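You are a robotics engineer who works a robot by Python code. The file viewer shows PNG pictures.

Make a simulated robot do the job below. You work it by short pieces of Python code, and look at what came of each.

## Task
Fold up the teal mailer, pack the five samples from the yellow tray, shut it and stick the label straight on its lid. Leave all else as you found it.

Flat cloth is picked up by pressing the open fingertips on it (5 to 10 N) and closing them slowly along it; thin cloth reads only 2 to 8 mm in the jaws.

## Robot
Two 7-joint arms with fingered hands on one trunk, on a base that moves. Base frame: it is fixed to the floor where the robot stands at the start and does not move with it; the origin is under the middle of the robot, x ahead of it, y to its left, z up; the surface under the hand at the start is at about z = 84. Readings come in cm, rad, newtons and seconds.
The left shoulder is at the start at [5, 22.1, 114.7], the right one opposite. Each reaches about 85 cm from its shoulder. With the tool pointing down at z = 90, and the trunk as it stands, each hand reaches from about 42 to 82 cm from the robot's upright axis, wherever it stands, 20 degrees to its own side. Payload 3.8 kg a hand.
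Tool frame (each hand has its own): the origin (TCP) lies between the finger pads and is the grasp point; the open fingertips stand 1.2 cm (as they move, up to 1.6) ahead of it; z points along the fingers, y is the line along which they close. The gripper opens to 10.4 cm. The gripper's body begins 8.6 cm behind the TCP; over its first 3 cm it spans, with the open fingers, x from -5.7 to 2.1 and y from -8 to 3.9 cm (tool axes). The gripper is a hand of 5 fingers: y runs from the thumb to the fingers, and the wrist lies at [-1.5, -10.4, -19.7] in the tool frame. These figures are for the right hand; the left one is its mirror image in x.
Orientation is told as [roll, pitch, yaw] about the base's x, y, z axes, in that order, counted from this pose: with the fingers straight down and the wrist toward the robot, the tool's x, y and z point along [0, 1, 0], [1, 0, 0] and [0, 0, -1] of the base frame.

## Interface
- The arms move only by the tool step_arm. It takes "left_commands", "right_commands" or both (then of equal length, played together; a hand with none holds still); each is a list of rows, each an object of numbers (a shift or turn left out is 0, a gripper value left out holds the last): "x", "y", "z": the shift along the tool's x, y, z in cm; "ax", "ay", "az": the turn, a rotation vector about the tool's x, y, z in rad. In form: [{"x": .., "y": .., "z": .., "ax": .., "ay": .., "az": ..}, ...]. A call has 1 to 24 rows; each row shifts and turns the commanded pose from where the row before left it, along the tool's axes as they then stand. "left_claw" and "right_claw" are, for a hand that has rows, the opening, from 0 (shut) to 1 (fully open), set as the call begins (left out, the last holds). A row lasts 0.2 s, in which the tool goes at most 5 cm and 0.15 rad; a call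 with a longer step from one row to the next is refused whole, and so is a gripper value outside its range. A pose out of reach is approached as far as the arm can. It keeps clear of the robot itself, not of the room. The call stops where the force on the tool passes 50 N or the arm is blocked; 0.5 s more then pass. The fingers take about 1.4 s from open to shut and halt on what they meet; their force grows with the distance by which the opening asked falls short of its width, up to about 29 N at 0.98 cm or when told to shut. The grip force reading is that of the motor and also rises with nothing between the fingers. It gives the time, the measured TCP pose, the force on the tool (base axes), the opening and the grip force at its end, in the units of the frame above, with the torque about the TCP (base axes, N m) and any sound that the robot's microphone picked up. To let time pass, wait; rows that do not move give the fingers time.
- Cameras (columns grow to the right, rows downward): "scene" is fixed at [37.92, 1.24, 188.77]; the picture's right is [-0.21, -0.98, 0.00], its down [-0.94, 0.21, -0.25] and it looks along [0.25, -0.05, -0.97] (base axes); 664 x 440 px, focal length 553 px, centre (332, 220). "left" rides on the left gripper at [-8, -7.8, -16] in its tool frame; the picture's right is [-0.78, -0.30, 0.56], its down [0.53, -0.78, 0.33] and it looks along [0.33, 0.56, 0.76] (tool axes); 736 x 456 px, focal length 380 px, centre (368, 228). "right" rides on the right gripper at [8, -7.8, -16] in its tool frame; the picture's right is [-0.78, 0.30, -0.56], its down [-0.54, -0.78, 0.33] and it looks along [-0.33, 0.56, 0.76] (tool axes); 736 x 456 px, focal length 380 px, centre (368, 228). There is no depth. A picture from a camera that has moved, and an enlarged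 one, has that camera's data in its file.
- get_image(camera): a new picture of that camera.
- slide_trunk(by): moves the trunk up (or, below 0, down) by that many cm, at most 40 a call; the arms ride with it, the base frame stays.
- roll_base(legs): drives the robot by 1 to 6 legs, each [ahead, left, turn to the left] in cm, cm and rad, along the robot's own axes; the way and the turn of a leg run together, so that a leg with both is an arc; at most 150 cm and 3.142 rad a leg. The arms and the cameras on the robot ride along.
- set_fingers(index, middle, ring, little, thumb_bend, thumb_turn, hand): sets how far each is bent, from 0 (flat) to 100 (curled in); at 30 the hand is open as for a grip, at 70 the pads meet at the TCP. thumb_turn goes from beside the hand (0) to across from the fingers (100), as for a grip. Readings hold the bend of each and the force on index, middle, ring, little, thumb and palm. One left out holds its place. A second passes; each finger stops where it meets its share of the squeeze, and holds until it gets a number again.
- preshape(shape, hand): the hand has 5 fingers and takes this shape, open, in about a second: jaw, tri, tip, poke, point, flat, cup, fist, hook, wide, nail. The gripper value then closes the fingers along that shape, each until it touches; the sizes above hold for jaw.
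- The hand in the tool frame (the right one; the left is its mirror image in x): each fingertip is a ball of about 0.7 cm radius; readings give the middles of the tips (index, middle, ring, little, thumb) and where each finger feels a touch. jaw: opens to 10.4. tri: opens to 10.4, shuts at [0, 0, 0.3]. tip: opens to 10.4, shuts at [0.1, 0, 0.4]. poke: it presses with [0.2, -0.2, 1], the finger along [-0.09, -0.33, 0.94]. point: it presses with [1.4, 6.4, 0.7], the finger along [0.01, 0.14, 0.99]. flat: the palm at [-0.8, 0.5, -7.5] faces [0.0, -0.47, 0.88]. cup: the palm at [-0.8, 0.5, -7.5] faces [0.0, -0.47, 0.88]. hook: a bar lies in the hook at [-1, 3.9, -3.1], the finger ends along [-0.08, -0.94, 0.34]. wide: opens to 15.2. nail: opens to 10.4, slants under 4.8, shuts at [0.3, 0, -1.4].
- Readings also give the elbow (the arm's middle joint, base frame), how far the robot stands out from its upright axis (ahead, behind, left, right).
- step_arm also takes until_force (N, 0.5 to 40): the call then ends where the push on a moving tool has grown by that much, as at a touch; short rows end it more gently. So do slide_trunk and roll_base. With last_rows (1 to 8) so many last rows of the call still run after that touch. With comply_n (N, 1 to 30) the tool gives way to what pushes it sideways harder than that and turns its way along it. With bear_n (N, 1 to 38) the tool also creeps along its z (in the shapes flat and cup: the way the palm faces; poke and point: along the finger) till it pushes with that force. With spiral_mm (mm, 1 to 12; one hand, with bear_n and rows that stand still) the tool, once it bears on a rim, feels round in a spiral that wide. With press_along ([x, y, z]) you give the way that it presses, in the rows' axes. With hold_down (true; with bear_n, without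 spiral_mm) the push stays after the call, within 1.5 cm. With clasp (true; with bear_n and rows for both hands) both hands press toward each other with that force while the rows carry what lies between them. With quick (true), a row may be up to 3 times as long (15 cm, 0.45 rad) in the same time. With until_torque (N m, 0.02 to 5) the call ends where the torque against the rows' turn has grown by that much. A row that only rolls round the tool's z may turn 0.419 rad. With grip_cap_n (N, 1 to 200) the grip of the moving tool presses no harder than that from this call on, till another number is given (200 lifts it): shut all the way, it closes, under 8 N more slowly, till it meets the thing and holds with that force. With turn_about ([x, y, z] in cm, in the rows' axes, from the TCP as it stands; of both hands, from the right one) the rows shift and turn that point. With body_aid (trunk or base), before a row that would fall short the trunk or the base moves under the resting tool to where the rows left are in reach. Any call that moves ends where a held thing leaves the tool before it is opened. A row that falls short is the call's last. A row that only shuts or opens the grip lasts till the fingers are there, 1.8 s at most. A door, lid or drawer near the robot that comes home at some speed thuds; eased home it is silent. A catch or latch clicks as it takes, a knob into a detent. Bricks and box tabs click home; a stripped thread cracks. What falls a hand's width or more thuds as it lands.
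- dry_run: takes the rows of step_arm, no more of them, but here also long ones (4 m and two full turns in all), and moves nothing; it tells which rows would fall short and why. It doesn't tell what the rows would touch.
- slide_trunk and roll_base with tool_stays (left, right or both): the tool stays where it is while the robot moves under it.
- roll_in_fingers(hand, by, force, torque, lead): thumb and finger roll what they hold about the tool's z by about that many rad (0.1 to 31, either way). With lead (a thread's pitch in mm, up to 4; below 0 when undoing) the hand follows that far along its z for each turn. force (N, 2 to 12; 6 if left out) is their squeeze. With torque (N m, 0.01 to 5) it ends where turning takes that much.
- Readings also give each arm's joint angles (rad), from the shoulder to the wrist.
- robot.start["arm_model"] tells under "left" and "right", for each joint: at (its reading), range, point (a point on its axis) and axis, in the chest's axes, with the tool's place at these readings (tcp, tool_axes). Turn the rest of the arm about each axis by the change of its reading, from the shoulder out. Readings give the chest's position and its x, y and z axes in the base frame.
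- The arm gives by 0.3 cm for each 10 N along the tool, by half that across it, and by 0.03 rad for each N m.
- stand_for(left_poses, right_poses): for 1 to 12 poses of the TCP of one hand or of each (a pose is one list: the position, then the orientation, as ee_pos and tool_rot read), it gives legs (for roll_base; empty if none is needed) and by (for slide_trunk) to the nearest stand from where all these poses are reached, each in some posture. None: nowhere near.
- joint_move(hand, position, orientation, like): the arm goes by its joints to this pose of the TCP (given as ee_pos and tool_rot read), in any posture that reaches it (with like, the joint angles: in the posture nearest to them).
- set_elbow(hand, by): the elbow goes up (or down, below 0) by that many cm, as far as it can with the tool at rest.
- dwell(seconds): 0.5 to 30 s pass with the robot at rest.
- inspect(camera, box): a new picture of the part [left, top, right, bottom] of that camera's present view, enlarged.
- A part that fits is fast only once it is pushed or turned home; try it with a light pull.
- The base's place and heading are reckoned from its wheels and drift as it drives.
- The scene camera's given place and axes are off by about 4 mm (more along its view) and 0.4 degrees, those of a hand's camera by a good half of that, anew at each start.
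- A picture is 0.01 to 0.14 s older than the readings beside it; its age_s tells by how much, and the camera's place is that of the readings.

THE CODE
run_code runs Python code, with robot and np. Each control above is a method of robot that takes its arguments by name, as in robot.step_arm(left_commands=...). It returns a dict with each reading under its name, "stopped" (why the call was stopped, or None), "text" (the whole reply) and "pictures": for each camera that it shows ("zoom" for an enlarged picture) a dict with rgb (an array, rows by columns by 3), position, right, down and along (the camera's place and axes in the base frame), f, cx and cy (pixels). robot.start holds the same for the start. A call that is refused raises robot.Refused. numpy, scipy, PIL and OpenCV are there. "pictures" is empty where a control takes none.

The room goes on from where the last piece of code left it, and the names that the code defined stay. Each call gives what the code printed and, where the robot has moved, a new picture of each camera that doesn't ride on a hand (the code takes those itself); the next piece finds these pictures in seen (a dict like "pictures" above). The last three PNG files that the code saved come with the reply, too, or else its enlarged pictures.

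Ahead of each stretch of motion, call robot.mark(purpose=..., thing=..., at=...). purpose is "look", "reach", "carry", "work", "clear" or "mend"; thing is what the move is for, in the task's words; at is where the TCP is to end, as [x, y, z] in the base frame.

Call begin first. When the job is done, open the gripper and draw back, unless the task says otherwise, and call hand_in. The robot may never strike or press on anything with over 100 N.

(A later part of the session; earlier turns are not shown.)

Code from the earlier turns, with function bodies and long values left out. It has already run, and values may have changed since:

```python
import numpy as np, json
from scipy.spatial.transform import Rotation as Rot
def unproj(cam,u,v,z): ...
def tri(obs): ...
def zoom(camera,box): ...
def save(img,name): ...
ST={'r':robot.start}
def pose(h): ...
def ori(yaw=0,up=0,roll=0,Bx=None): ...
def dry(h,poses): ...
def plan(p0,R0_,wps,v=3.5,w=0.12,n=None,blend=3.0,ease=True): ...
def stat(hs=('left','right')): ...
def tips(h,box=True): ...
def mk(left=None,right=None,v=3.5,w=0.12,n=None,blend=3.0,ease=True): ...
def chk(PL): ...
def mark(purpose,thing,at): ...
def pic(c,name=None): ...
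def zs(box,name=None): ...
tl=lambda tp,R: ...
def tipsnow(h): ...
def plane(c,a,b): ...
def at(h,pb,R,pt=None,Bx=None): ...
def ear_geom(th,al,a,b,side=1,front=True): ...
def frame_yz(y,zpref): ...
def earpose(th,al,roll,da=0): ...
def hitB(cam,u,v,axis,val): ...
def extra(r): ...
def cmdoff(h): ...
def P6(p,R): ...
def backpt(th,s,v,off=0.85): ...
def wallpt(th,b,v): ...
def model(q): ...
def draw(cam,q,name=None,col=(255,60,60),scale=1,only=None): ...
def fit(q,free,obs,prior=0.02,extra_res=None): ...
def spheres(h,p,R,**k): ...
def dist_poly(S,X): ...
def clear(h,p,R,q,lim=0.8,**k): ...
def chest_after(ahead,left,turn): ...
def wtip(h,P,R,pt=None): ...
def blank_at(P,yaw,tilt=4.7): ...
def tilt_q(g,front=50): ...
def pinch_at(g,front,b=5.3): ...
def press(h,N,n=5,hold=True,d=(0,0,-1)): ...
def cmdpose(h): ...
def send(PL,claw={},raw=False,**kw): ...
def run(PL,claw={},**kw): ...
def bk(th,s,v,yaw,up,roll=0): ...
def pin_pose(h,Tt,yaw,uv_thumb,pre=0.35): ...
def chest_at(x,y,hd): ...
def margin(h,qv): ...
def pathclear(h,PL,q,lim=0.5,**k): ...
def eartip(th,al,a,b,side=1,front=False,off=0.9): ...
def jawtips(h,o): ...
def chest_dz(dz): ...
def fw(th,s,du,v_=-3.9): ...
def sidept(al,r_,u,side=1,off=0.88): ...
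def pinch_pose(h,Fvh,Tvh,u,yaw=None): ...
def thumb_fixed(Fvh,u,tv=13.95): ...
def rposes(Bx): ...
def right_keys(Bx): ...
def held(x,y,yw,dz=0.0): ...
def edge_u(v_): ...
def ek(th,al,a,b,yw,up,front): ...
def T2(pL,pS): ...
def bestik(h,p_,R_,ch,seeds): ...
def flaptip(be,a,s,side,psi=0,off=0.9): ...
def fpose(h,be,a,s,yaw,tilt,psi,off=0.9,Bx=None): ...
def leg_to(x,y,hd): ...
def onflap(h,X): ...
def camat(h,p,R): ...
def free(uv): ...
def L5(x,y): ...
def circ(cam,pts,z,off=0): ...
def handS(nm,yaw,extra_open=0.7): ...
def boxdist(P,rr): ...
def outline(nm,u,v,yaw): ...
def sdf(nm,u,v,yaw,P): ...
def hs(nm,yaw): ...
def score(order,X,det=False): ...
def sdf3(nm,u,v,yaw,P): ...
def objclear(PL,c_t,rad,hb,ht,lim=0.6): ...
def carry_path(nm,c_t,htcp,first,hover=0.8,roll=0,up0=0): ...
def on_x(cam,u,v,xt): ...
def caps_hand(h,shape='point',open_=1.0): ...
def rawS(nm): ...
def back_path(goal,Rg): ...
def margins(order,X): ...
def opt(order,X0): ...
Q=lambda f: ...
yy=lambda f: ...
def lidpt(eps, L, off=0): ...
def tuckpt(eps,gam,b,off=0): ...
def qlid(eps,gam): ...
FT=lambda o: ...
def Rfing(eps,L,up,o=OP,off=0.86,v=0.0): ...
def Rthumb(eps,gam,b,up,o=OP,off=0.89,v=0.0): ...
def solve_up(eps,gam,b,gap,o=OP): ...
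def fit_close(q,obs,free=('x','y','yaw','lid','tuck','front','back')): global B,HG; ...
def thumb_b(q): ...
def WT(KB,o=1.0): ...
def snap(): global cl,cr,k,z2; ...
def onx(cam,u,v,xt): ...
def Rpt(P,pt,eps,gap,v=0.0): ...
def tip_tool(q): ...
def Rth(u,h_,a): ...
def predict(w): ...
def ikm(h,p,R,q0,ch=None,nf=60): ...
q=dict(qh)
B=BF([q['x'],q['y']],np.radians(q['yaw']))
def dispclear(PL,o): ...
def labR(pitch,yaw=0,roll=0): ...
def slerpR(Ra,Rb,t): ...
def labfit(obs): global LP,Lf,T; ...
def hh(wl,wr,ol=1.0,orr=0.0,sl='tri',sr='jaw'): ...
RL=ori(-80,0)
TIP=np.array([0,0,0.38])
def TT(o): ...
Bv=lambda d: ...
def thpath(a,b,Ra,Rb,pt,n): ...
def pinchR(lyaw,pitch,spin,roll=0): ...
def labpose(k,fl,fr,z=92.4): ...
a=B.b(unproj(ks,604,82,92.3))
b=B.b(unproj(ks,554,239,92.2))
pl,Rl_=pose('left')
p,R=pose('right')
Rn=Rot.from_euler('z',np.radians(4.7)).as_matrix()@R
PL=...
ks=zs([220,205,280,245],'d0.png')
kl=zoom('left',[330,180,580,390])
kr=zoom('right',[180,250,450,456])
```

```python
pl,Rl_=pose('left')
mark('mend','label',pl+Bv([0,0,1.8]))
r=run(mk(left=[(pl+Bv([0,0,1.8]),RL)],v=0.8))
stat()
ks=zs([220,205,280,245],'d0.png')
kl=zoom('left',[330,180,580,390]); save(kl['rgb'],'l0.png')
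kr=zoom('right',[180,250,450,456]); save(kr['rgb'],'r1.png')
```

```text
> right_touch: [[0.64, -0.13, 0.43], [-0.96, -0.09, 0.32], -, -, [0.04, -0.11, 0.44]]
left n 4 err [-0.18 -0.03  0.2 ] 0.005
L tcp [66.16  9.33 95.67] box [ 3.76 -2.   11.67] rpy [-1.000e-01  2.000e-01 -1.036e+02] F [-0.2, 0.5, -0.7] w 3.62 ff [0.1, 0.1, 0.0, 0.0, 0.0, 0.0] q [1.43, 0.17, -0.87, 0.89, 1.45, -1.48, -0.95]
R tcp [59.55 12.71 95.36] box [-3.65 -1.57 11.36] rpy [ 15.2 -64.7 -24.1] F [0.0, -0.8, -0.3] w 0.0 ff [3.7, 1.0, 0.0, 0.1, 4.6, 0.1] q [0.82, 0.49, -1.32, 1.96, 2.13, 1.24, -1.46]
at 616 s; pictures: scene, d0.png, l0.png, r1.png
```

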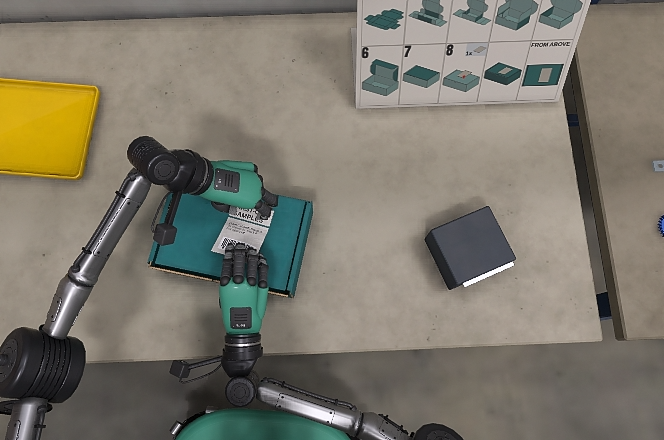

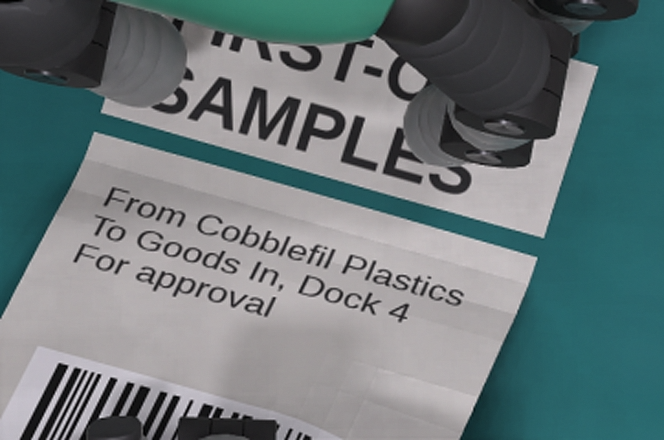

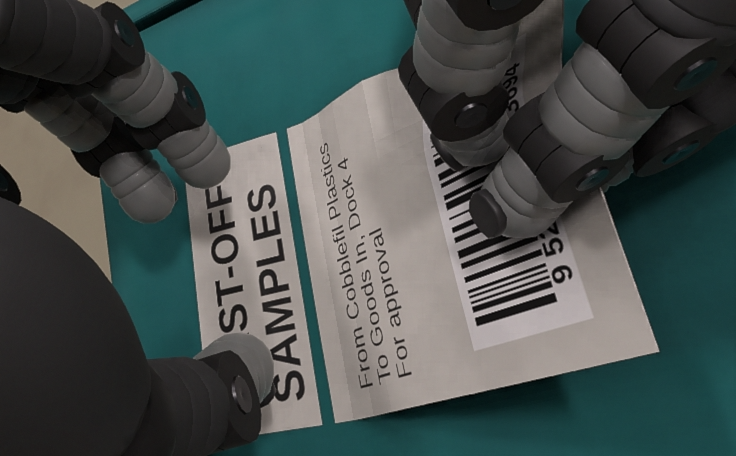

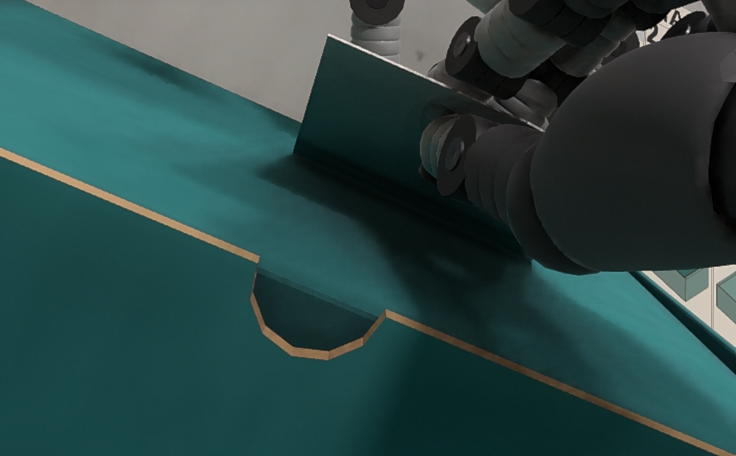

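```python
import cv2
def edgeline(k,p0,p1,z,hw=5,n=40,ch=None,sign=0):
    im=k['rgb'].astype(float); g=im.mean(2) if ch is None else im@np.array(ch,float)
    from scipy.ndimage import map_coordinates,gaussian_filter
    g=gaussian_filter(g,0.8); p0=np.array(p0,float); p1=np.array(p1,float); t=(p1-p0)/np.linalg.norm(p1-p0); nn=np.array([-t[1],t[0]]); P=[]
    s=np.arange(-hw,hw+0.01,0.1)
    for a in np.linspace(0,1,n):
        c=p0+(p1-p0)*a; v=map_coordinates(g,[c[1]+s*nn[1],c[0]+s*nn[0]],order=3); d=np.gradient(v); d=np.abs(d) if sign==0 else d*sign
        x=c+s[d.argmax()]*nn; P.append(B.b(unproj(k,x[0],x[1],z(a) if callable(z) else z))[:2])
    P=np.array(P)
    for it in range(3):
        m=P.mean(0); d=np.linalg.svd(P-m)[2][0]; res=(P-m)@np.array([-d[1],d[0]]); keep=np.abs(res)<max(2*res.std(),0.005); P=P[keep]
    ang=(np.degrees(np.arctan2(d[1],d[0]))+45)%90-45
    return round(float(ang),2),m.round(2),round(float(res.std()),3)
kb=zs([130,160,340,340],'d1.png')
print('stripe near',edgeline(ks,(105,135),(530,255),92.2,4,sign=1),'stripe far',edgeline(ks,(110,115),(535,235),92.2,4,sign=-1),'right edge',edgeline(ks,(595,72),(547,230),lambda a:92.33-0.12*a,4))
print('hinge',edgeline(kb,(415,82),(500,98),92.5,4),'lid front',edgeline(kb,(145,253),(285,282),91.8,4),'lid right',edgeline(kb,(502,115),(461,310),lambda a:92.5-0.7*a,3),'lid left',edgeline(kb,(148,205),(139,245),lambda a:92.0-0.15*a,3))
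```

```text
stripe near (-4.76, array([ 2.45, -2.54]), 0.006) stripe far (-4.79, array([ 2.78, -2.36]), 0.003) right edge (-4.84, array([ 4.01, -6.37]), 0.002)
hinge (-0.31, array([ 8.53, -8.33]), 0.012) lid front (-0.36, array([-8.  ,  6.37]), 0.01) lid right (-0.68, array([ -0.81, -11.83]), 0.01) lid left (-1.39, array([-5.99, 12.21]), 0.007)
at 616 s; pictures: d1.png
```

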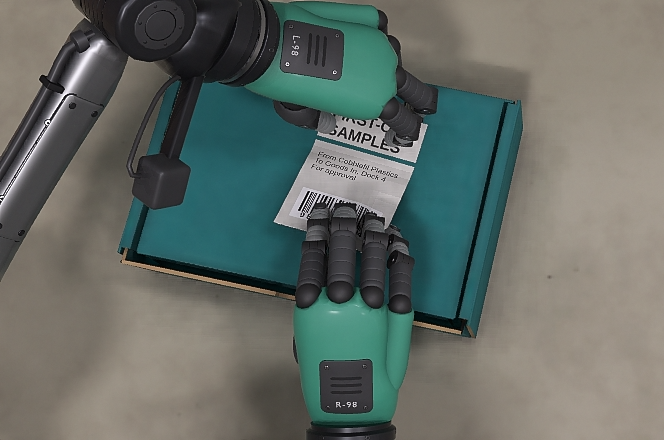

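```python
wh=at('left',[2.8,7.0,9.6],RL,TIP)
print(clear('left',*wh,q,0.8,shape='tri',open_=0.33))
mark('mend','lid',wh[0])
r=run(mk(left=[at('left',[3.0,5.5,11.2],RL,TIP),wh],v=1.6,blend=1.0))
r=press('left',5,n=5)
stat(('left',))
p,R=pose('right')
tgt=p+Bv([1.1,0,2.6]); Rn=Rot.from_rotvec(np.radians(8)*Bv([0,1,0])).as_matrix()@R
mark('mend','label',tgt)
r=run(mk(right=[(tgt,Rn)],v=0.25,w=0.03,ease=False),until_force=3.5)
stat(); print(r['right_fingertips'])
ks=zs([185,185,285,265],'d0.png')
kl=pic('left','l0.png')
kr=zoom('right',[180,250,450,456]); save(kr['rgb'],'r1.png')
```

```text
{'thumb-lid': 0.8, 'finger-lid': 0.5}
  > right_touch: [[0.69, -0.06, 0.54], [-1.11, -0.06, 0.4], -, -, [0.01, -0.05, 0.21]]
left n 8 err [ 0.04 -0.08 -0.15] 0.003
  > left_mean force: [-0.3, -0.12, 2.68]
  > left_touch: [[-0.62, 2.37, 1.12], -, -, -, [-0.39, -2.51, 1.06]]
  > right_mean force: [0.07, -0.44, -0.07]
  > right_touch: [[0.64, -0.06, 0.49], [-1.1, -0.06, 0.39], -, -, [-0.08, -0.11, 0.29]]
left n 5 err [-0.07 -0.1  -0.51] 0.004
L tcp [68.88 17.77 93.32] box [2.85 6.82 9.32] rpy [   0.2    0.  -104.1] F [0.6, 2.2, 4.6] w 3.42 ff [1.0, 0.0, 0.0, 0.1, 3.3, 0.0] q [1.35, 0.34, -0.8, 0.96, 1.48, -1.54, -1.07]
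  > left_touch: [[-0.63, 2.64, 1.21], [1.25, 2.24, 1.07], -, -, [-0.42, -2.8, 1.1]]
  > right_touch: [[0.71, -0.04, 0.46], [-1.09, -0.17, 0.46], -, -, [0.08, -0.09, 0.21]]
  > stopped in row 2 (left hand): the held thing left the tool; the commanded pose is now the measured one
STOPPED stopped in row 2 (left hand): the held thing left the tool; the commanded pose is now the measured one
right n 12 err [-1.03  0.43 -2.6 ] 0.14
L tcp [68.78 17.76 93.44] box [2.76 6.77 9.44] rpy [ 2.000e-01 -1.000e-01 -1.041e+02] F [-0.1, 0.0, 4.8] w 3.34 ff [1.7, 0.9, 0.1, 0.1, 2.5, 0.0] q [1.35, 0.34, -0.8, 0.96, 1.48, -1.54, -1.07]
R tcp [59.54 12.7  95.35] box [-3.66 -1.58 11.35] rpy [ 15.3 -64.8 -24.2] F [0.1, -0.4, 0.4] w 0.0 ff [4.1, 1.0, 0.0, 0.1, 4.9, 0.1] q [0.82, 0.49, -1.32, 1.96, 2.13, 1.24, -1.46]
[[0.74, 0.4, 0.43], [-1.15, 0.48, 0.42], [-2.82, -0.14, 0.01], [-4.26, 0.17, -1.16], [0.0, -0.71, 0.31]]
at 620 s; pictures: scene, d0.png, l0.png, r1.png
```

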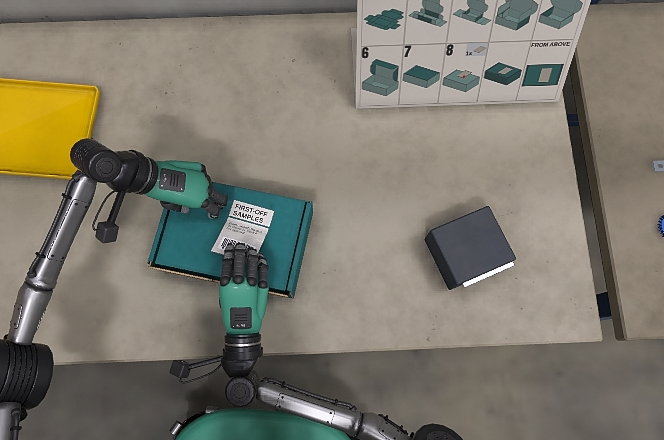

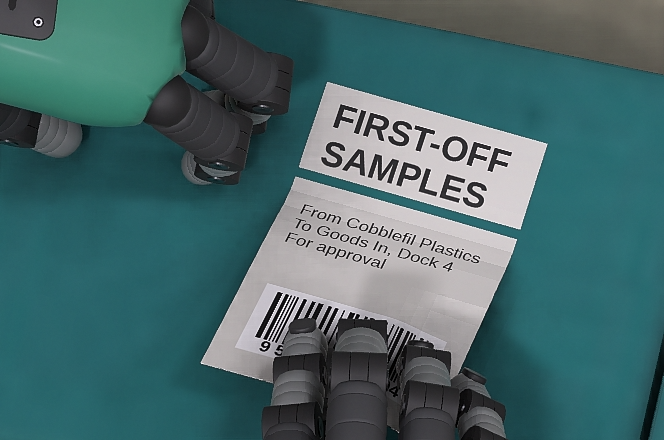

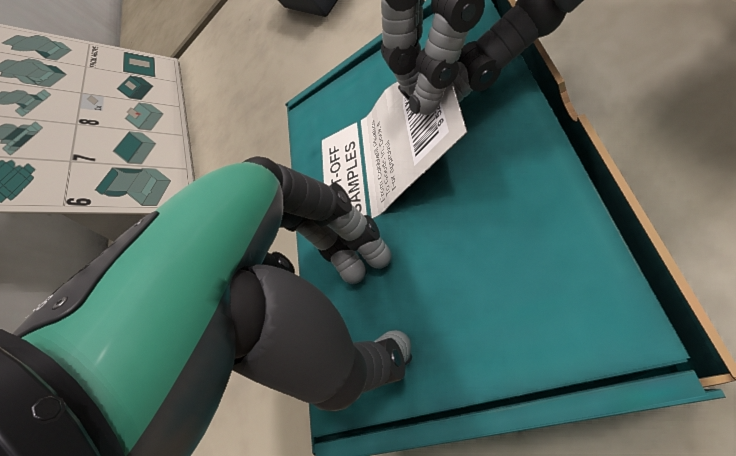

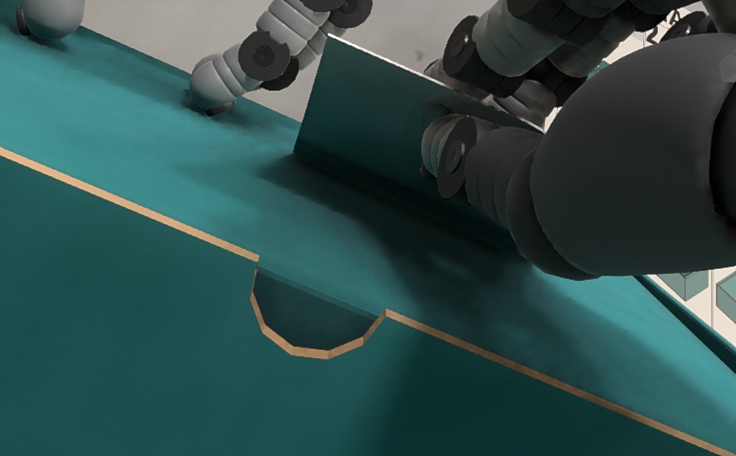

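```python
print([l for l in ST['r']['text'].split('\n') if 'pressing' in l])
r=run(mk(right=[(tgt,Rn)],v=0.25,w=0.03,ease=False),until_force=3.5)
stat(); print(r['right_fingertips'],[l for l in r['text'].split('\n') if 'pressing' in l])
ks=zs([185,185,285,265],'d0.png')
kl=pic('left','l0.png')
kr=zoom('right',[180,250,450,456]); save(kr['rgb'],'r1.png')
```

```text
['left_still pressing with: 5']
  > left_touch: [[-0.57, 2.64, 1.19], [1.28, 2.39, 1.21], -, -, [-0.4, -2.96, 1.18]]
  > right_touch: [[0.71, -0.09, 0.46], [-1.06, -0.03, 0.41], -, -, [0.0, -0.2, 0.4]]
right n 12 err [-0.07 -0.14 -0.01] 0.005
L tcp [68.77 17.74 93.45] box [2.76 6.75 9.45] rpy [ 2.000e-01 -1.000e-01 -1.041e+02] F [0.5, -0.2, 5.4] w 3.48 ff [0.7, 2.4, 0.1, 0.1, 1.7, 0.1] q [1.35, 0.34, -0.8, 0.96, 1.48, -1.54, -1.07]
R tcp [60.5  12.13 97.94] box [-2.55 -1.72 13.94] rpy [ 15.7 -56.9 -24.5] F [-0.2, -0.3, -1.3] w 0.0 ff [3.2, 1.6, 0.0, 0.0, 5.3, 0.0] q [0.86, 0.48, -1.22, 2.03, 2.4, 1.25, -1.61]
[[0.74, 0.4, 0.43], [-1.14, 0.52, 0.52], [-2.82, -0.14, 0.01], [-4.26, 0.17, -1.16], [0.0, -0.71, 0.31]] ['left_still pressing with: 5']
at 624 s; pictures: scene, d0.png, l0.png, r1.png
```

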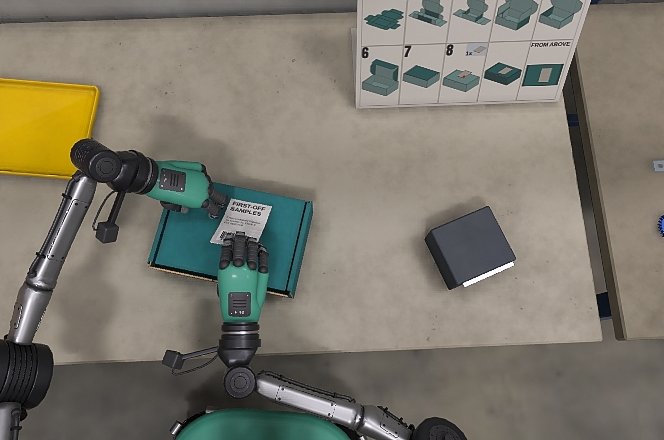

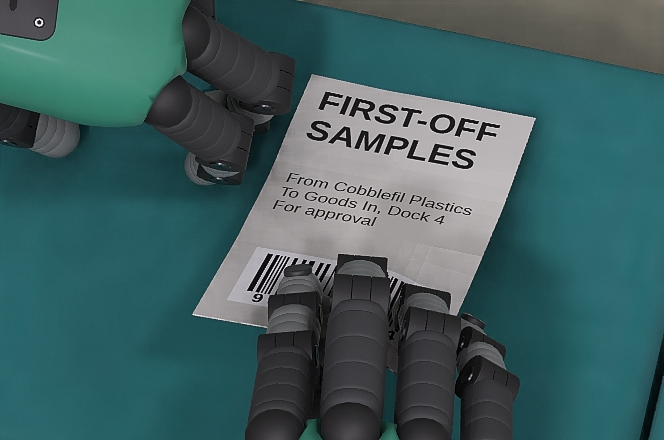

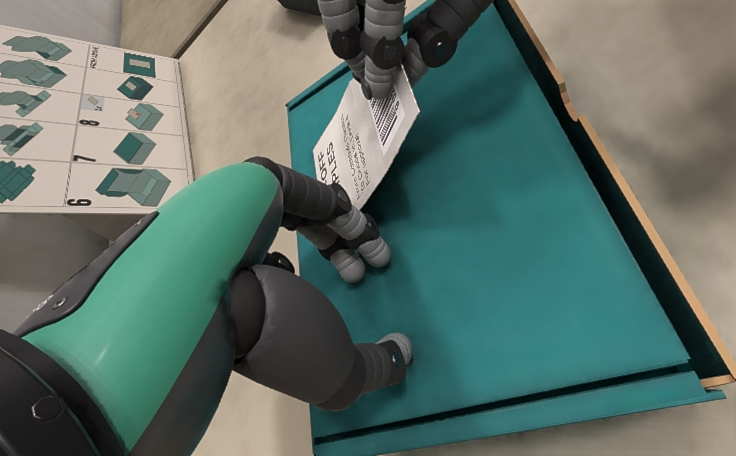

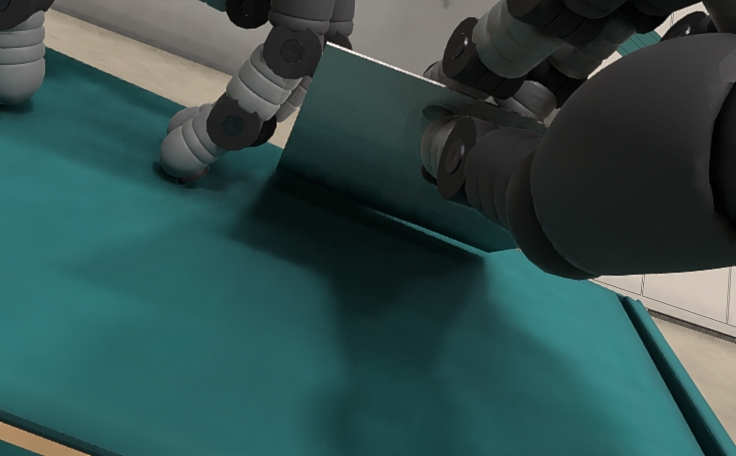

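```python
p,R=pose('right')
nl=tri([(ks,192,314),(kl,421,113),(kr,327,42)]); fr=tri([(ks,536,118),(kl,313,150),(kr,489,252)]); fl=tri([(ks,312,74),(kr,277,171)])
for n,X in (('nl',nl),('fr',fr),('fl',fl)): print(n,B.b(X[0]).round(2),np.round(X[1],2),'tool',(R.T@(X[0]-p)).round(2))
k_=tri([(ks,233,236),(kl,390,166)]); print('k',B.b(k_[0]).round(2),k_[1],np.linalg.norm(k_[0]-nl[0]))
print(edgeline(ks,(316,75),(530,117),92.3,4), edgeline(ks,(330,8),(655,71),92.5,4))
print(B.b(p), np.degrees(np.arcsin(-R[2,2])))
```

```text
nl [-3.56  2.05 14.07] [0.15 0.15 0.06] tool [ 3.88 -0.47  0.09]
fr [ 6.18 -5.9   8.38] [0.04 0.08 0.09] tool [-6.73  0.14  8.9 ]
fl [6.3  1.74 8.05] [0.01 0.01] tool [ 0.57 -0.13 11.16]
k [-0.64  1.87 11.91] [0.2841938739351705, 0.2841938739351553] 3.637392870358901
(0.24, array([ 6.22, -2.48]), 0.011) (-0.52, array([ 8.53, -3.93]), 0.005)
[-2.54779814 -1.71866966 13.94      ] 31.722436991028168
at 624 s; pictures: none, as the robot has not moved
```

```python
p,R=pose('right'); PIN=np.array([0,-0.1,0.35])
Rn=Rot.from_rotvec(np.radians(1.5)*Bv([1,0,0])).as_matrix()@Rot.from_rotvec(np.radians(11)*Bv([0,1,0])).as_matrix()@R
pb=B.b(p+R@PIN); print(pb)
wD=at('right',[-3.25,pb[1]+0.05,10.9],Rn,PIN)
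print(clear('right',*wD,q,1.2,shape='jaw',open_=0.0),clear('right',*wD,q,1.2,shape='jaw',open_=0.15),hh(pose('left'),wD,ol=0.33))
mark('carry','label',wD[0])
r=run(mk(right=[wD],v=0.5,w=0.04))
stat(); print(r['right_fingertips'])
ks=zs([185,185,285,265],'d0.png')
kl=pic('left','l0.png')
kr=zoom('right',[180,250,450,456]); save(kr['rgb'],'r1.png')
```

```text
[-2.31895913 -1.62692727 13.6722015 ]
{} {} (5.0, np.str_('finger'), np.str_('finger'))
  > left_touch: [-, [1.25, 2.28, 1.17], -, -, [-0.36, -2.91, 1.18]]
  > right_touch: [[0.71, -0.08, 0.4], [-1.14, -0.1, 0.42], -, -, [-0.03, -0.18, 0.34]]
right n 7 err [0.11 0.05 0.11] 0.008
L tcp [68.89 17.8  93.46] box [2.84 6.85 9.46] rpy [   0.3   -0.2 -104. ] F [-0.8, -0.3, 5.0] w 3.43 ff [0.1, 4.6, 0.1, 0.0, 0.3, 0.0] q [1.35, 0.34, -0.8, 0.96, 1.48, -1.54, -1.07]
R tcp [59.83 12.57 95.31] box [-3.34 -1.59 11.31] rpy [ 17.4 -45.8 -25.3] F [0.6, 0.1, -0.3] w 0.0 ff [3.1, 1.8, 0.0, 0.0, 5.2, 0.0] q [0.83, 0.47, -1.17, 2.06, 2.6, 1.28, -1.66]
[[0.74, 0.4, 0.43], [-1.14, 0.52, 0.52], [-2.82, -0.14, 0.01], [-4.26, 0.17, -1.16], [0.0, -0.71, 0.31]]
at 625 s; pictures: scene, d0.png, l0.png, r1.png
```

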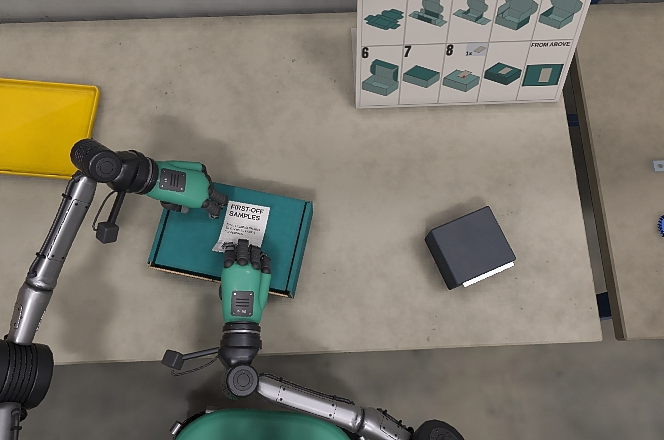

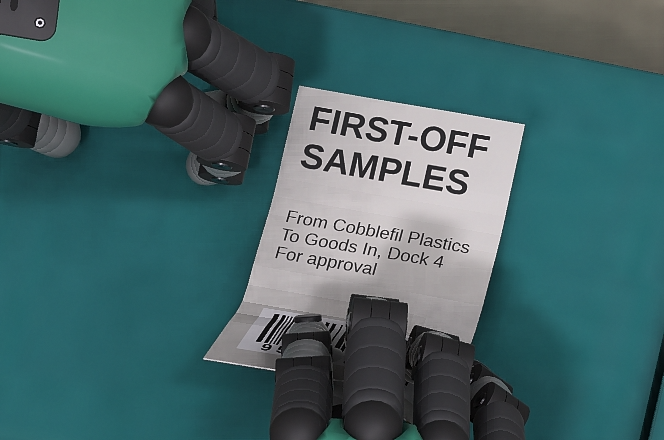

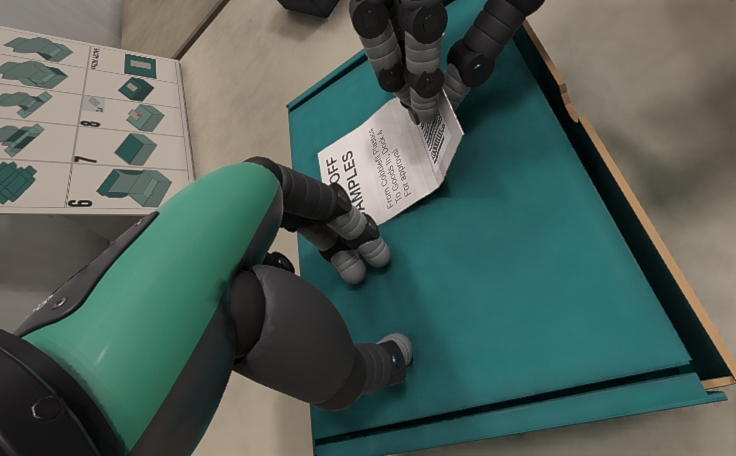

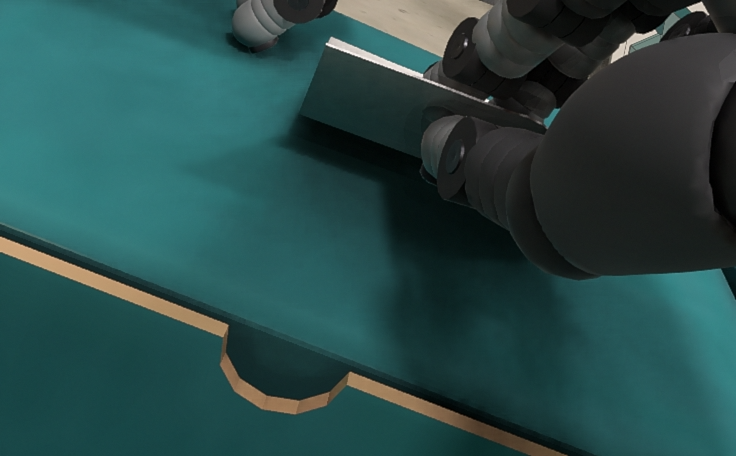

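```python
print('far',edgeline(ks,(304,87),(519,123),92.3,4),'hinge',edgeline(ks,(330,7),(655,72),92.5,4),'right',edgeline(ks,(524,130),(503,228),lambda a:92.3-0.1*a,4),'left',edgeline(ks,(298,92),(274,190),lambda a:92.3-0.1*a,4))
print('k',*TT([(ks,243,301),(kl,442,184),(kr,299,114)]),'nl',*TT([(ks,203,359),(kl,464,134),(kr,328,43)]),'fr',*TT([(ks,525,124),(kl,318,153)]))
```

```text
far (1.29, array([ 5.86, -1.76]), 0.005) hinge (-0.51, array([ 8.53, -4.09]), 0.005) right (0.99, array([ 4.06, -5.63]), 0.003) left (1.01, array([3.88, 2.  ]), 0.004)
k [-1.93  1.88  8.85] [0.15 0.15 0.05] nl [-4.4   1.95 11.71] [0.07 0.06 0.03] fr [ 5.92 -5.63  8.49] [0.02 0.02]
at 625 s; pictures: none, as the robot has not moved
```

```python
p,R=pose('right'); Rn=Rot.from_euler('z',np.radians(-1.5)).as_matrix()@R
wS=(p+R@PIN-Rn@PIN,Rn)
w2=at('left',[3.85,-2.0,10.2],RL,TIP)
WL=[at('left',[3.0,6.0,11.2],RL,TIP),at('left',[3.85,-1.0,11.2],RL,TIP),w2]
print(hh(w2,wS,ol=0.33))
mark('reach','label',w2[0])
r=run(mk(left=WL,right=[wS],v=1.6,w=0.06,blend=1.0))
stat()
ks=zs([220,205,280,255],'d0.png')
kl=zoom('left',[330,180,580,400]); save(kl['rgb'],'l0.png')
```

```text
(3.6, np.str_('palm'), np.str_('finger'))
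  > right_touch: [[0.66, -0.29, 0.41], [-1.02, -0.06, 0.45], -, -, [0.12, -0.17, 0.42]]
left n 8 err [-0.06 -0.08 -0.14] 0.006
right n 8 err [ 0.   -0.05 -0.22] 0.004
L tcp [66.18  9.21 94.44] box [ 3.83 -2.1  10.44] rpy [-2.000e-01 -1.000e-01 -1.036e+02] F [0.9, 0.1, -0.2] w 3.43 ff [0.0, 0.1, 0.1, 0.0, 0.0, 0.0] q [1.4, 0.16, -0.83, 0.88, 1.41, -1.48, -0.96]
R tcp [59.83 12.53 95.09] box [-3.32 -1.62 11.09] rpy [ 17.2 -45.7 -26.9] F [-0.5, -1.0, -0.4] w 0.0 ff [3.8, 1.5, 0.0, 0.1, 5.3, 0.0] q [0.83, 0.45, -1.18, 2.05, 2.58, 1.31, -1.67]
at 628 s; pictures: scene, d0.png, l0.png
```

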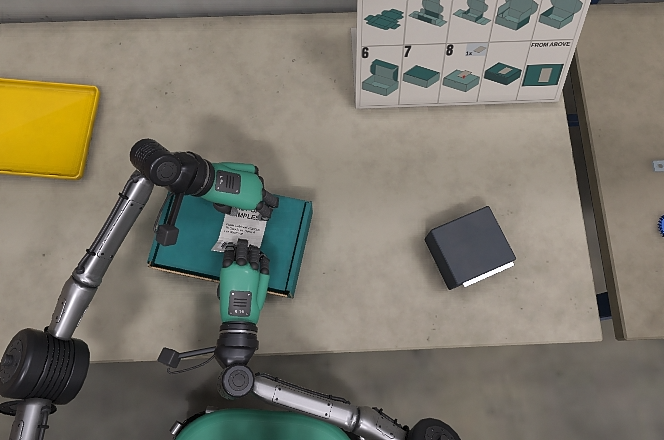

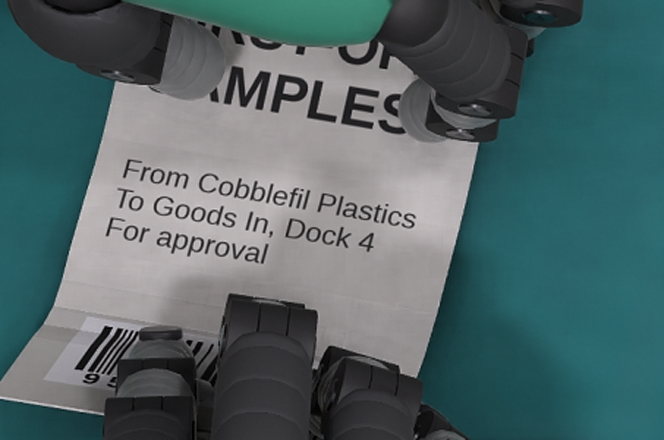

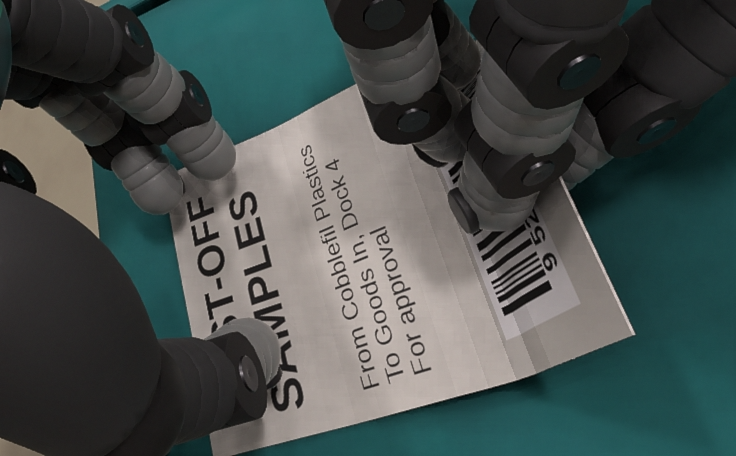

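```python
kb=zs([130,160,340,340],'d1.png')
print('right',edgeline(ks,(478,150),(421,370),lambda a:92.25+0.25*a,4),'left',edgeline(ks,(113,90),(57,300),lambda a:92.25+0.25*a,4))
print('L cam far',edgeline(kl,(172,225),(186,325),92.15,4),'L cam hinge',edgeline(kl,(91,155),(100,225),92.3,4))
print('hinge',edgeline(kb,(420,83),(500,98),92.5,4),'lid front',edgeline(kb,(145,253),(280,281),91.8,4),'lid right',edgeline(kb,(502,115),(461,310),lambda a:92.5-0.7*a,3))
print('text', np.degrees(np.arctan2(227-178,414-122)), np.degrees(np.arctan2(265-238,265-106)))
```

```text
right (-0.52, array([ 0.86, -5.58]), 0.012) left (-0.51, array([0.49, 2.03]), 0.007)
L cam far (2.13, array([ 5.92, -2.53]), 0.003) L cam hinge (-0.33, array([ 8.51, -5.99]), 0.003)
hinge (-0.41, array([ 8.51, -8.23]), 0.01) lid front (-0.52, array([-7.99,  6.44]), 0.009) lid right (-0.81, array([ -0.69, -11.75]), 0.009)
text 9.525948810980383 9.637538112930946
at 628 s; pictures: d1.png
```

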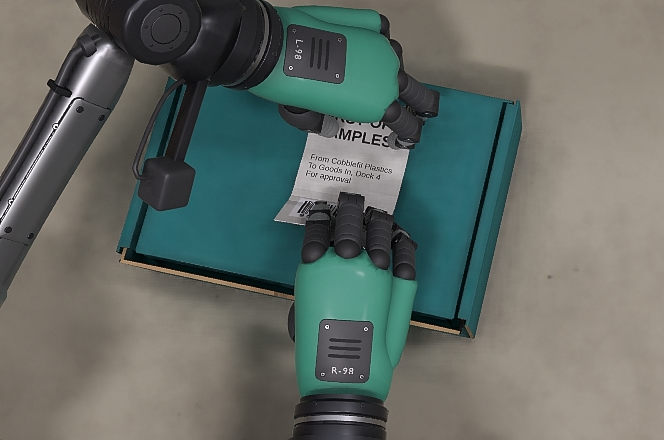

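```python
mark('work','label',at('left',[3.85,-2.0,9.05],RL,TIP)[0])
r=press('left',8,n=8)
stat(); print(r['left_touch'])
ks=zs([220,205,280,255],'d0.png')
kl=zoom('left',[330,180,580,400]); save(kl['rgb'],'l0.png')
```

```text
> left_mean force: [0.05, -0.14, 4.49]
  > left_touch: [-, [1.33, 2.15, 1.14], -, -, [-0.29, -2.91, 1.18]]
  > right_mean force: [-0.28, -0.32, -0.19]
  > right_touch: [[0.59, -0.23, 0.39], [-1.12, -0.14, 0.41], -, -, [0.1, -0.16, 0.33]]
left n 8 err [-0.15 -0.01 -1.02] 0.003
L tcp [66.03  9.2  93.42] box [ 3.69 -2.17  9.42] rpy [-1.000e-01 -2.000e-01 -1.036e+02] F [-0.1, 1.0, 7.9] w 3.46 ff [0.0, 3.8, 0.1, 0.0, 4.0, 0.0] q [1.38, 0.16, -0.83, 0.88, 1.41, -1.47, -0.97]
R tcp [59.78 12.55 95.1 ] box [-3.38 -1.62 11.1 ] rpy [ 17.2 -45.8 -26.9] F [-0.5, 0.0, -0.3] w 0.0 ff [4.1, 1.3, 0.0, 0.0, 5.3, 0.0] q [0.83, 0.45, -1.18, 2.05, 2.58, 1.31, -1.67]
[None, [1.33, 2.15, 1.14], None, None, [-0.29, -2.91, 1.18]]
at 630 s; pictures: scene, d0.png, l0.png
```

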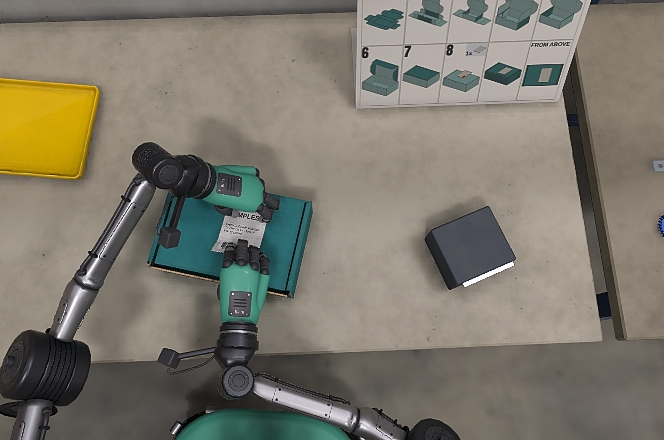

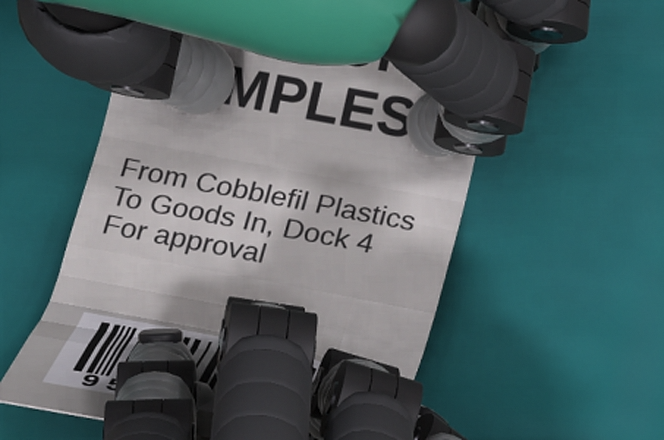

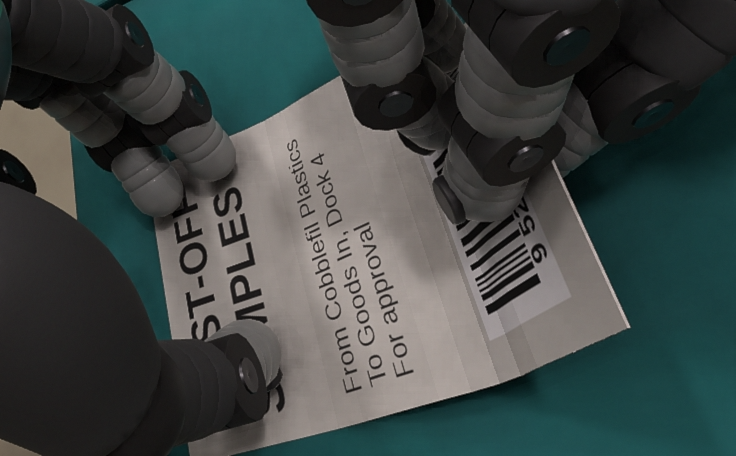

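```python
p,R=pose('right')
W=[(p+Bv([-0.6,0,-0.05]),R),(p+Bv([-4.2,0,0.4]),R),(p+Bv([-7.5,-3,2.5]),R),(B.w([-14,-17,17]),ori(15,40))]
PL=mk(right=W,v=1.0,w=0.08,blend=1.0)
pathclear('right',PL,q,0.8,shape='jaw',open_=0.2); print(chk(PL))
mark('clear','label',W[-1][0])
PL1={'right':[(p,R)]*2+plan(p,R,W[:2],0.6,0.08,None,0.5,False)}
r=send(PL1,claw={'right':0.2})
stat()
ks=zs([205,195,285,265],'d0.png')
kl=pic('left','l0.png')
kr=zoom('right',[180,250,450,456]); save(kr['rgb'],'r1.png')
```

```text
DRY: right hand would fall short: row 15, 16, 17, 18, 19, 20, 21, 22, 23, 24 (row 15: joint 4 at its end (1 is at the shoulder); short by 0.4 cm and 0.0 rad; the last pose is in reach with the trunk moved by 10.0 cm; with body_aid the robot looks for a place from which the rows are in reach)
False
  > left_touch: [-, [1.29, 2.33, 1.27], -, -, [-0.43, -2.9, 1.12]]
right n 10 err [-0.14 -0.09  0.1 ] 0.0
L tcp [66.19  9.19 93.55] box [ 3.84 -2.11  9.55] rpy [   0.    -0.4 -103.6] F [-0.6, 2.5, 8.3] w 3.21 ff [0.0, 5.0, 0.0, 0.0, 3.7, 0.0] q [1.38, 0.16, -0.83, 0.88, 1.41, -1.47, -0.98]
R tcp [55.8  14.15 95.6 ] box [-7.66 -1.77 11.6 ] rpy [ 17.2 -45.8 -26.9] F [1.8, -0.5, 0.3] w 1.95 ff [0.0, 0.1, 0.0, 0.1, 0.0, 0.1] q [0.8, 0.46, -1.23, 2.16, 2.53, 1.42, -1.68]
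at 633 s; pictures: scene, d0.png, l0.png, r1.png
```

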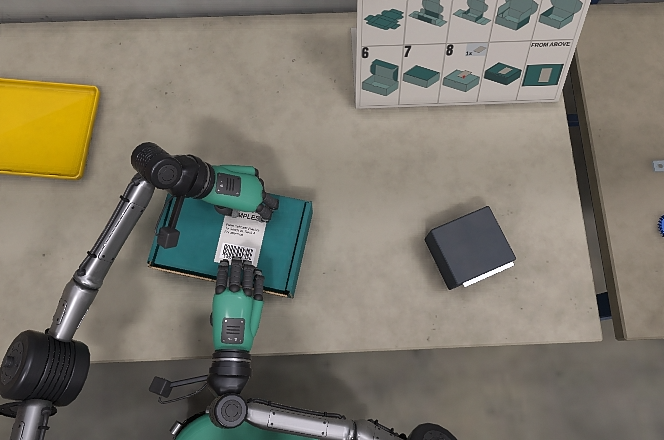

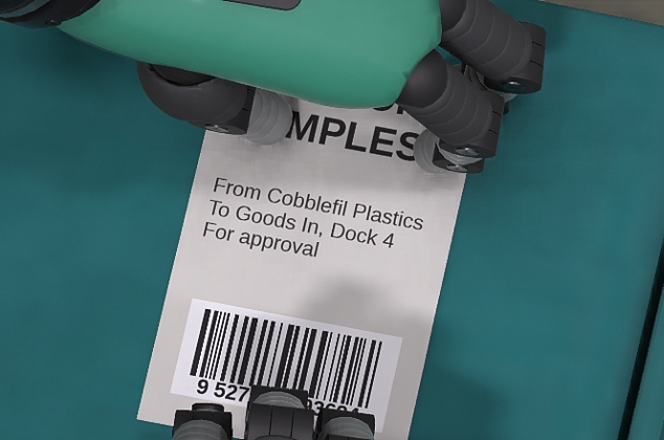

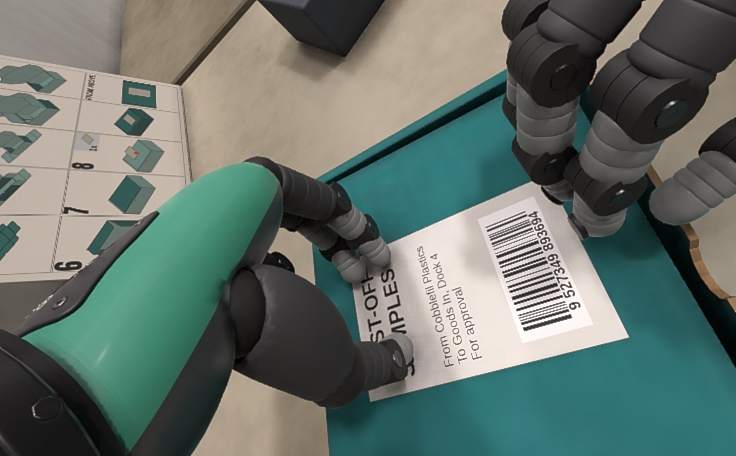

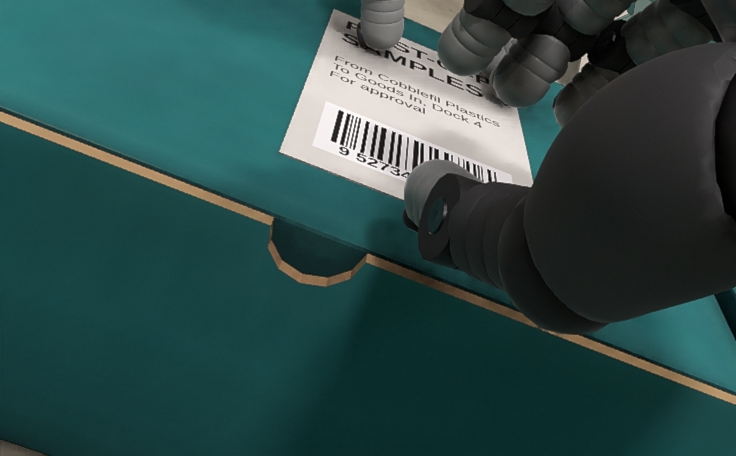

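```python
zl=lambda u:84+8.42+(u-8.42)*0.0437+0.05
print('left',edgeline(ks,(201,150),(139,412),lambda a:zl(2.8-8*a),4),'right',edgeline(ks,(464,182),(410,432),lambda a:zl(2.8-8*a),4),'lid right',edgeline(ks,(661,240),(637,385),lambda a:zl(2-4.5*a),5))
print('L cam left',edgeline(kl,(375,400),(622,339),lambda a:zl(5.5-11*a)-0.15,4),'near',edgeline(kl,(626,334),(582,252),zl(-5.5)-0.15,4))
kb=zs([130,160,340,340],'d1.png')
print('hinge',edgeline(kb,(420,83),(500,98),92.5,4),'lid front',edgeline(kb,(145,253),(265,278),91.8,4),'lid right',edgeline(kb,(502,115),(461,310),lambda a:92.5-0.7*a,3))
p,R=pose('right')
for tg,o in (([-6,-26,20],ori(15,35)),([-4,-24,20],ori(10,30))):
    W=[(p+Bv([0,-3,3.0]),R),(B.w(tg),o)]
    PL=mk(right=W,v=2.5,w=0.08,blend=2.0); print(chk(PL),[hh(pose('left'),w_,ol=0.33,orr=0.6)[0] for w_ in PL['right']], B.w(tg).round(1))
```

```text
left (0.4, array([-1.61,  2.04]), 0.003) right (0.5, array([-1.03, -5.6 ]), 0.003) lid right (3.89, array([  0.17, -11.58]), 0.087)
L cam left (0.83, array([-0.75,  2.21]), 0.003) near (0.65, array([-5.93,  0.26]), 0.002)
hinge (-0.4, array([ 8.51, -8.28]), 0.011) lid front (-0.5, array([-7.99,  6.98]), 0.007) lid right (-0.81, array([ -0.69, -11.75]), 0.009)
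DRY: right hand would fall short: row 7, 8, 9, 10, 11, 12 (row 7: joint 4, 5 at its end (1 is at the shoulder); short by 2.0 cm and 0.035 rad; the last pose is in reach with the trunk moved by 5.0 cm; with body_aid the robot looks for a place from which the rows are in reach)
False [5.9, 6.0, 6.2, 6.9, 7.8, 9.1, 10.8, 12.5, 14.5, 16.4, 18.5, 19.5] [ 47.6  -8.7 104. ]
DRY: right hand would fall short: row 7, 8, 9, 10, 11 (row 7: joint 5, 7 at its end (1 is at the shoulder); short by 0.7 cm and 0.017 rad; another posture of the arm reaches the last pose; with body_aid the robot looks for a place from which the rows are in reach)
False [5.9, 5.9, 6.0, 6.4, 7.3, 8.6, 10.2, 12.1, 14.1, 16.2, 17.2] [ 50.2  -7.7 104. ]
at 633 s; pictures: scene, d1.png
```

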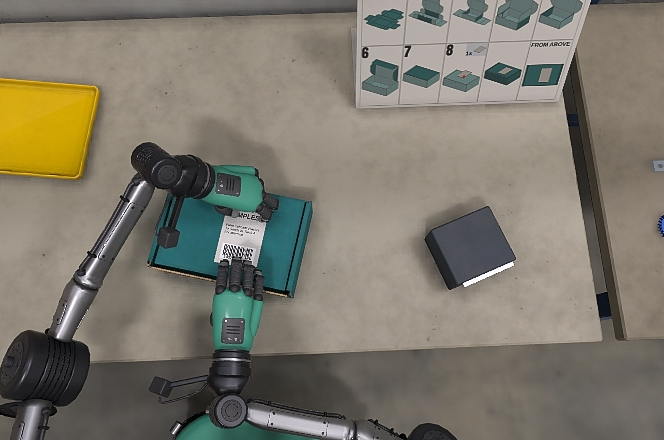

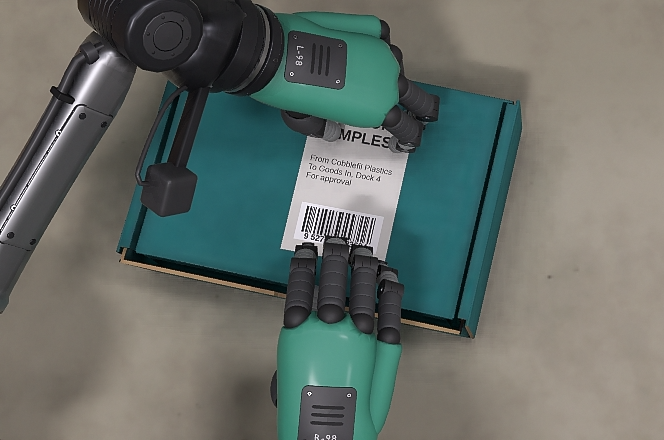

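```python
for tg,o in (([-3,-24,19],ori(5,58)),([0,-24,19],ori(5,55)),([0,-26,20],ori(0,60))):
    W=[(p+Bv([0,-3,3.0]),R),(B.w(tg),o)]
    PL=mk(right=W,v=2.5,w=0.08,blend=2.0); ok=chk(PL); print(ok,B.w(tg).round(1)); pathclear('right',PL,q,1.0,shape='jaw',open_=0.6)
    if ok: WR=W; break
```

```text
True [ 51.1  -8.1 103. ]
0 [-7.7 -2.6 12.5] {'thumb-front': 0.8}
at 633 s; pictures: scene
```

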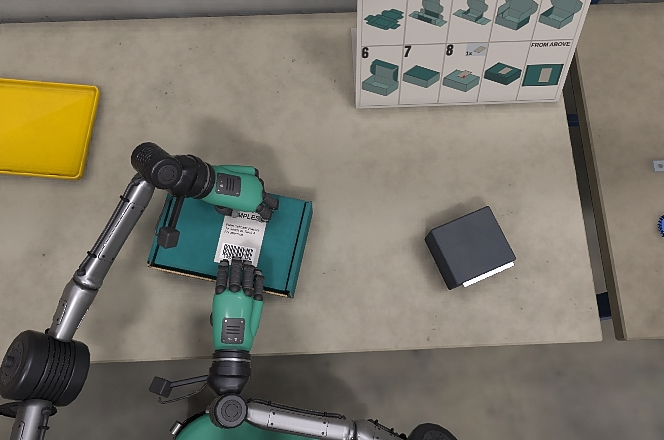

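```python
PR=mk(right=WR,v=2.2,w=0.08,blend=2.0)['right']
mark('clear','label',WR[-1][0])
r=send({'right':PR[:5]})
def hop(u,v):
    pl,_=pose('left'); zt=zl(u)-84+0.85+0.45
    w=at('left',[u,v,zt],RL,TIP); up_=Bv([0,0,1.1]); mid=w[0]+Bv([0,0,0.55])
    return [(pl+up_,RL),(mid,RL),w]
WL=hop(-0.15,-1.95)
PL=mk(left=WL,right=[WR[-1]],v=2.2,w=0.08,blend=0.6)
print(len(PL['left']),min(hh(a,b,ol=0.33,orr=1.0)[0] for a,b in zip(PL['left'],PL['right'])),[clear('right',*w_,q,1.0,shape='jaw',open_=1.0) for w_ in PL['right'][:3]])
mark('reach','label',WL[-1][0])
r=run(PL,claw={'right':1.0})
mark('work','label',WL[-1][0]-Bv([0,0,0.45]))
r=press('left',8,n=6,hold=False)
stat()
kb=zs([130,160,340,340],'d1.png')
```

```text
> left_touch: [[-0.66, 2.21, 1.07], [1.22, 1.8, 1.11], -, -, [-0.36, -2.01, 1.12]]
right n 5 err [0.11 0.19 0.29] 0.002
8 6.4 [{}, {}, {}]
left n 8 err [ 0.05 -0.13 -0.06] 0.011
right n 8 err [-0.11 -0.04 -0.35] 0.007
  > left_mean force: [0.33, -0.84, 5.85]
  > left_touch: [[-0.59, 2.52, 1.17], [1.32, 2.19, 1.16], -, -, -]
  > right_mean force: [-0.17, -0.28, -0.13]
left n 6 err [-0.04 -0.04 -0.3 ] 0.009
L tcp [62.61 10.78 93.42] box [-0.07 -2.1   9.42] rpy [ 1.000e-01  2.000e-01 -1.041e+02] F [-0.8, -0.1, 7.1] w 3.67 ff [2.5, 4.7, 0.0, 0.0, 0.0, 0.0] q [1.27, 0.28, -0.82, 1.18, 1.4, -1.49, -0.84]
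R tcp [ 50.99  -8.15 102.75] box [ -3.07 -24.11  18.75] rpy [ -0.1 -57.6 -18.7] F [-0.3, -0.4, 0.3] w 9.59 ff [0.0, 0.1, 0.0, 0.0, 0.0, 0.0] q [0.72, 1.26, -0.95, 2.46, 2.62, 1.15, -1.52]
at 638 s; pictures: scene, d1.png
```

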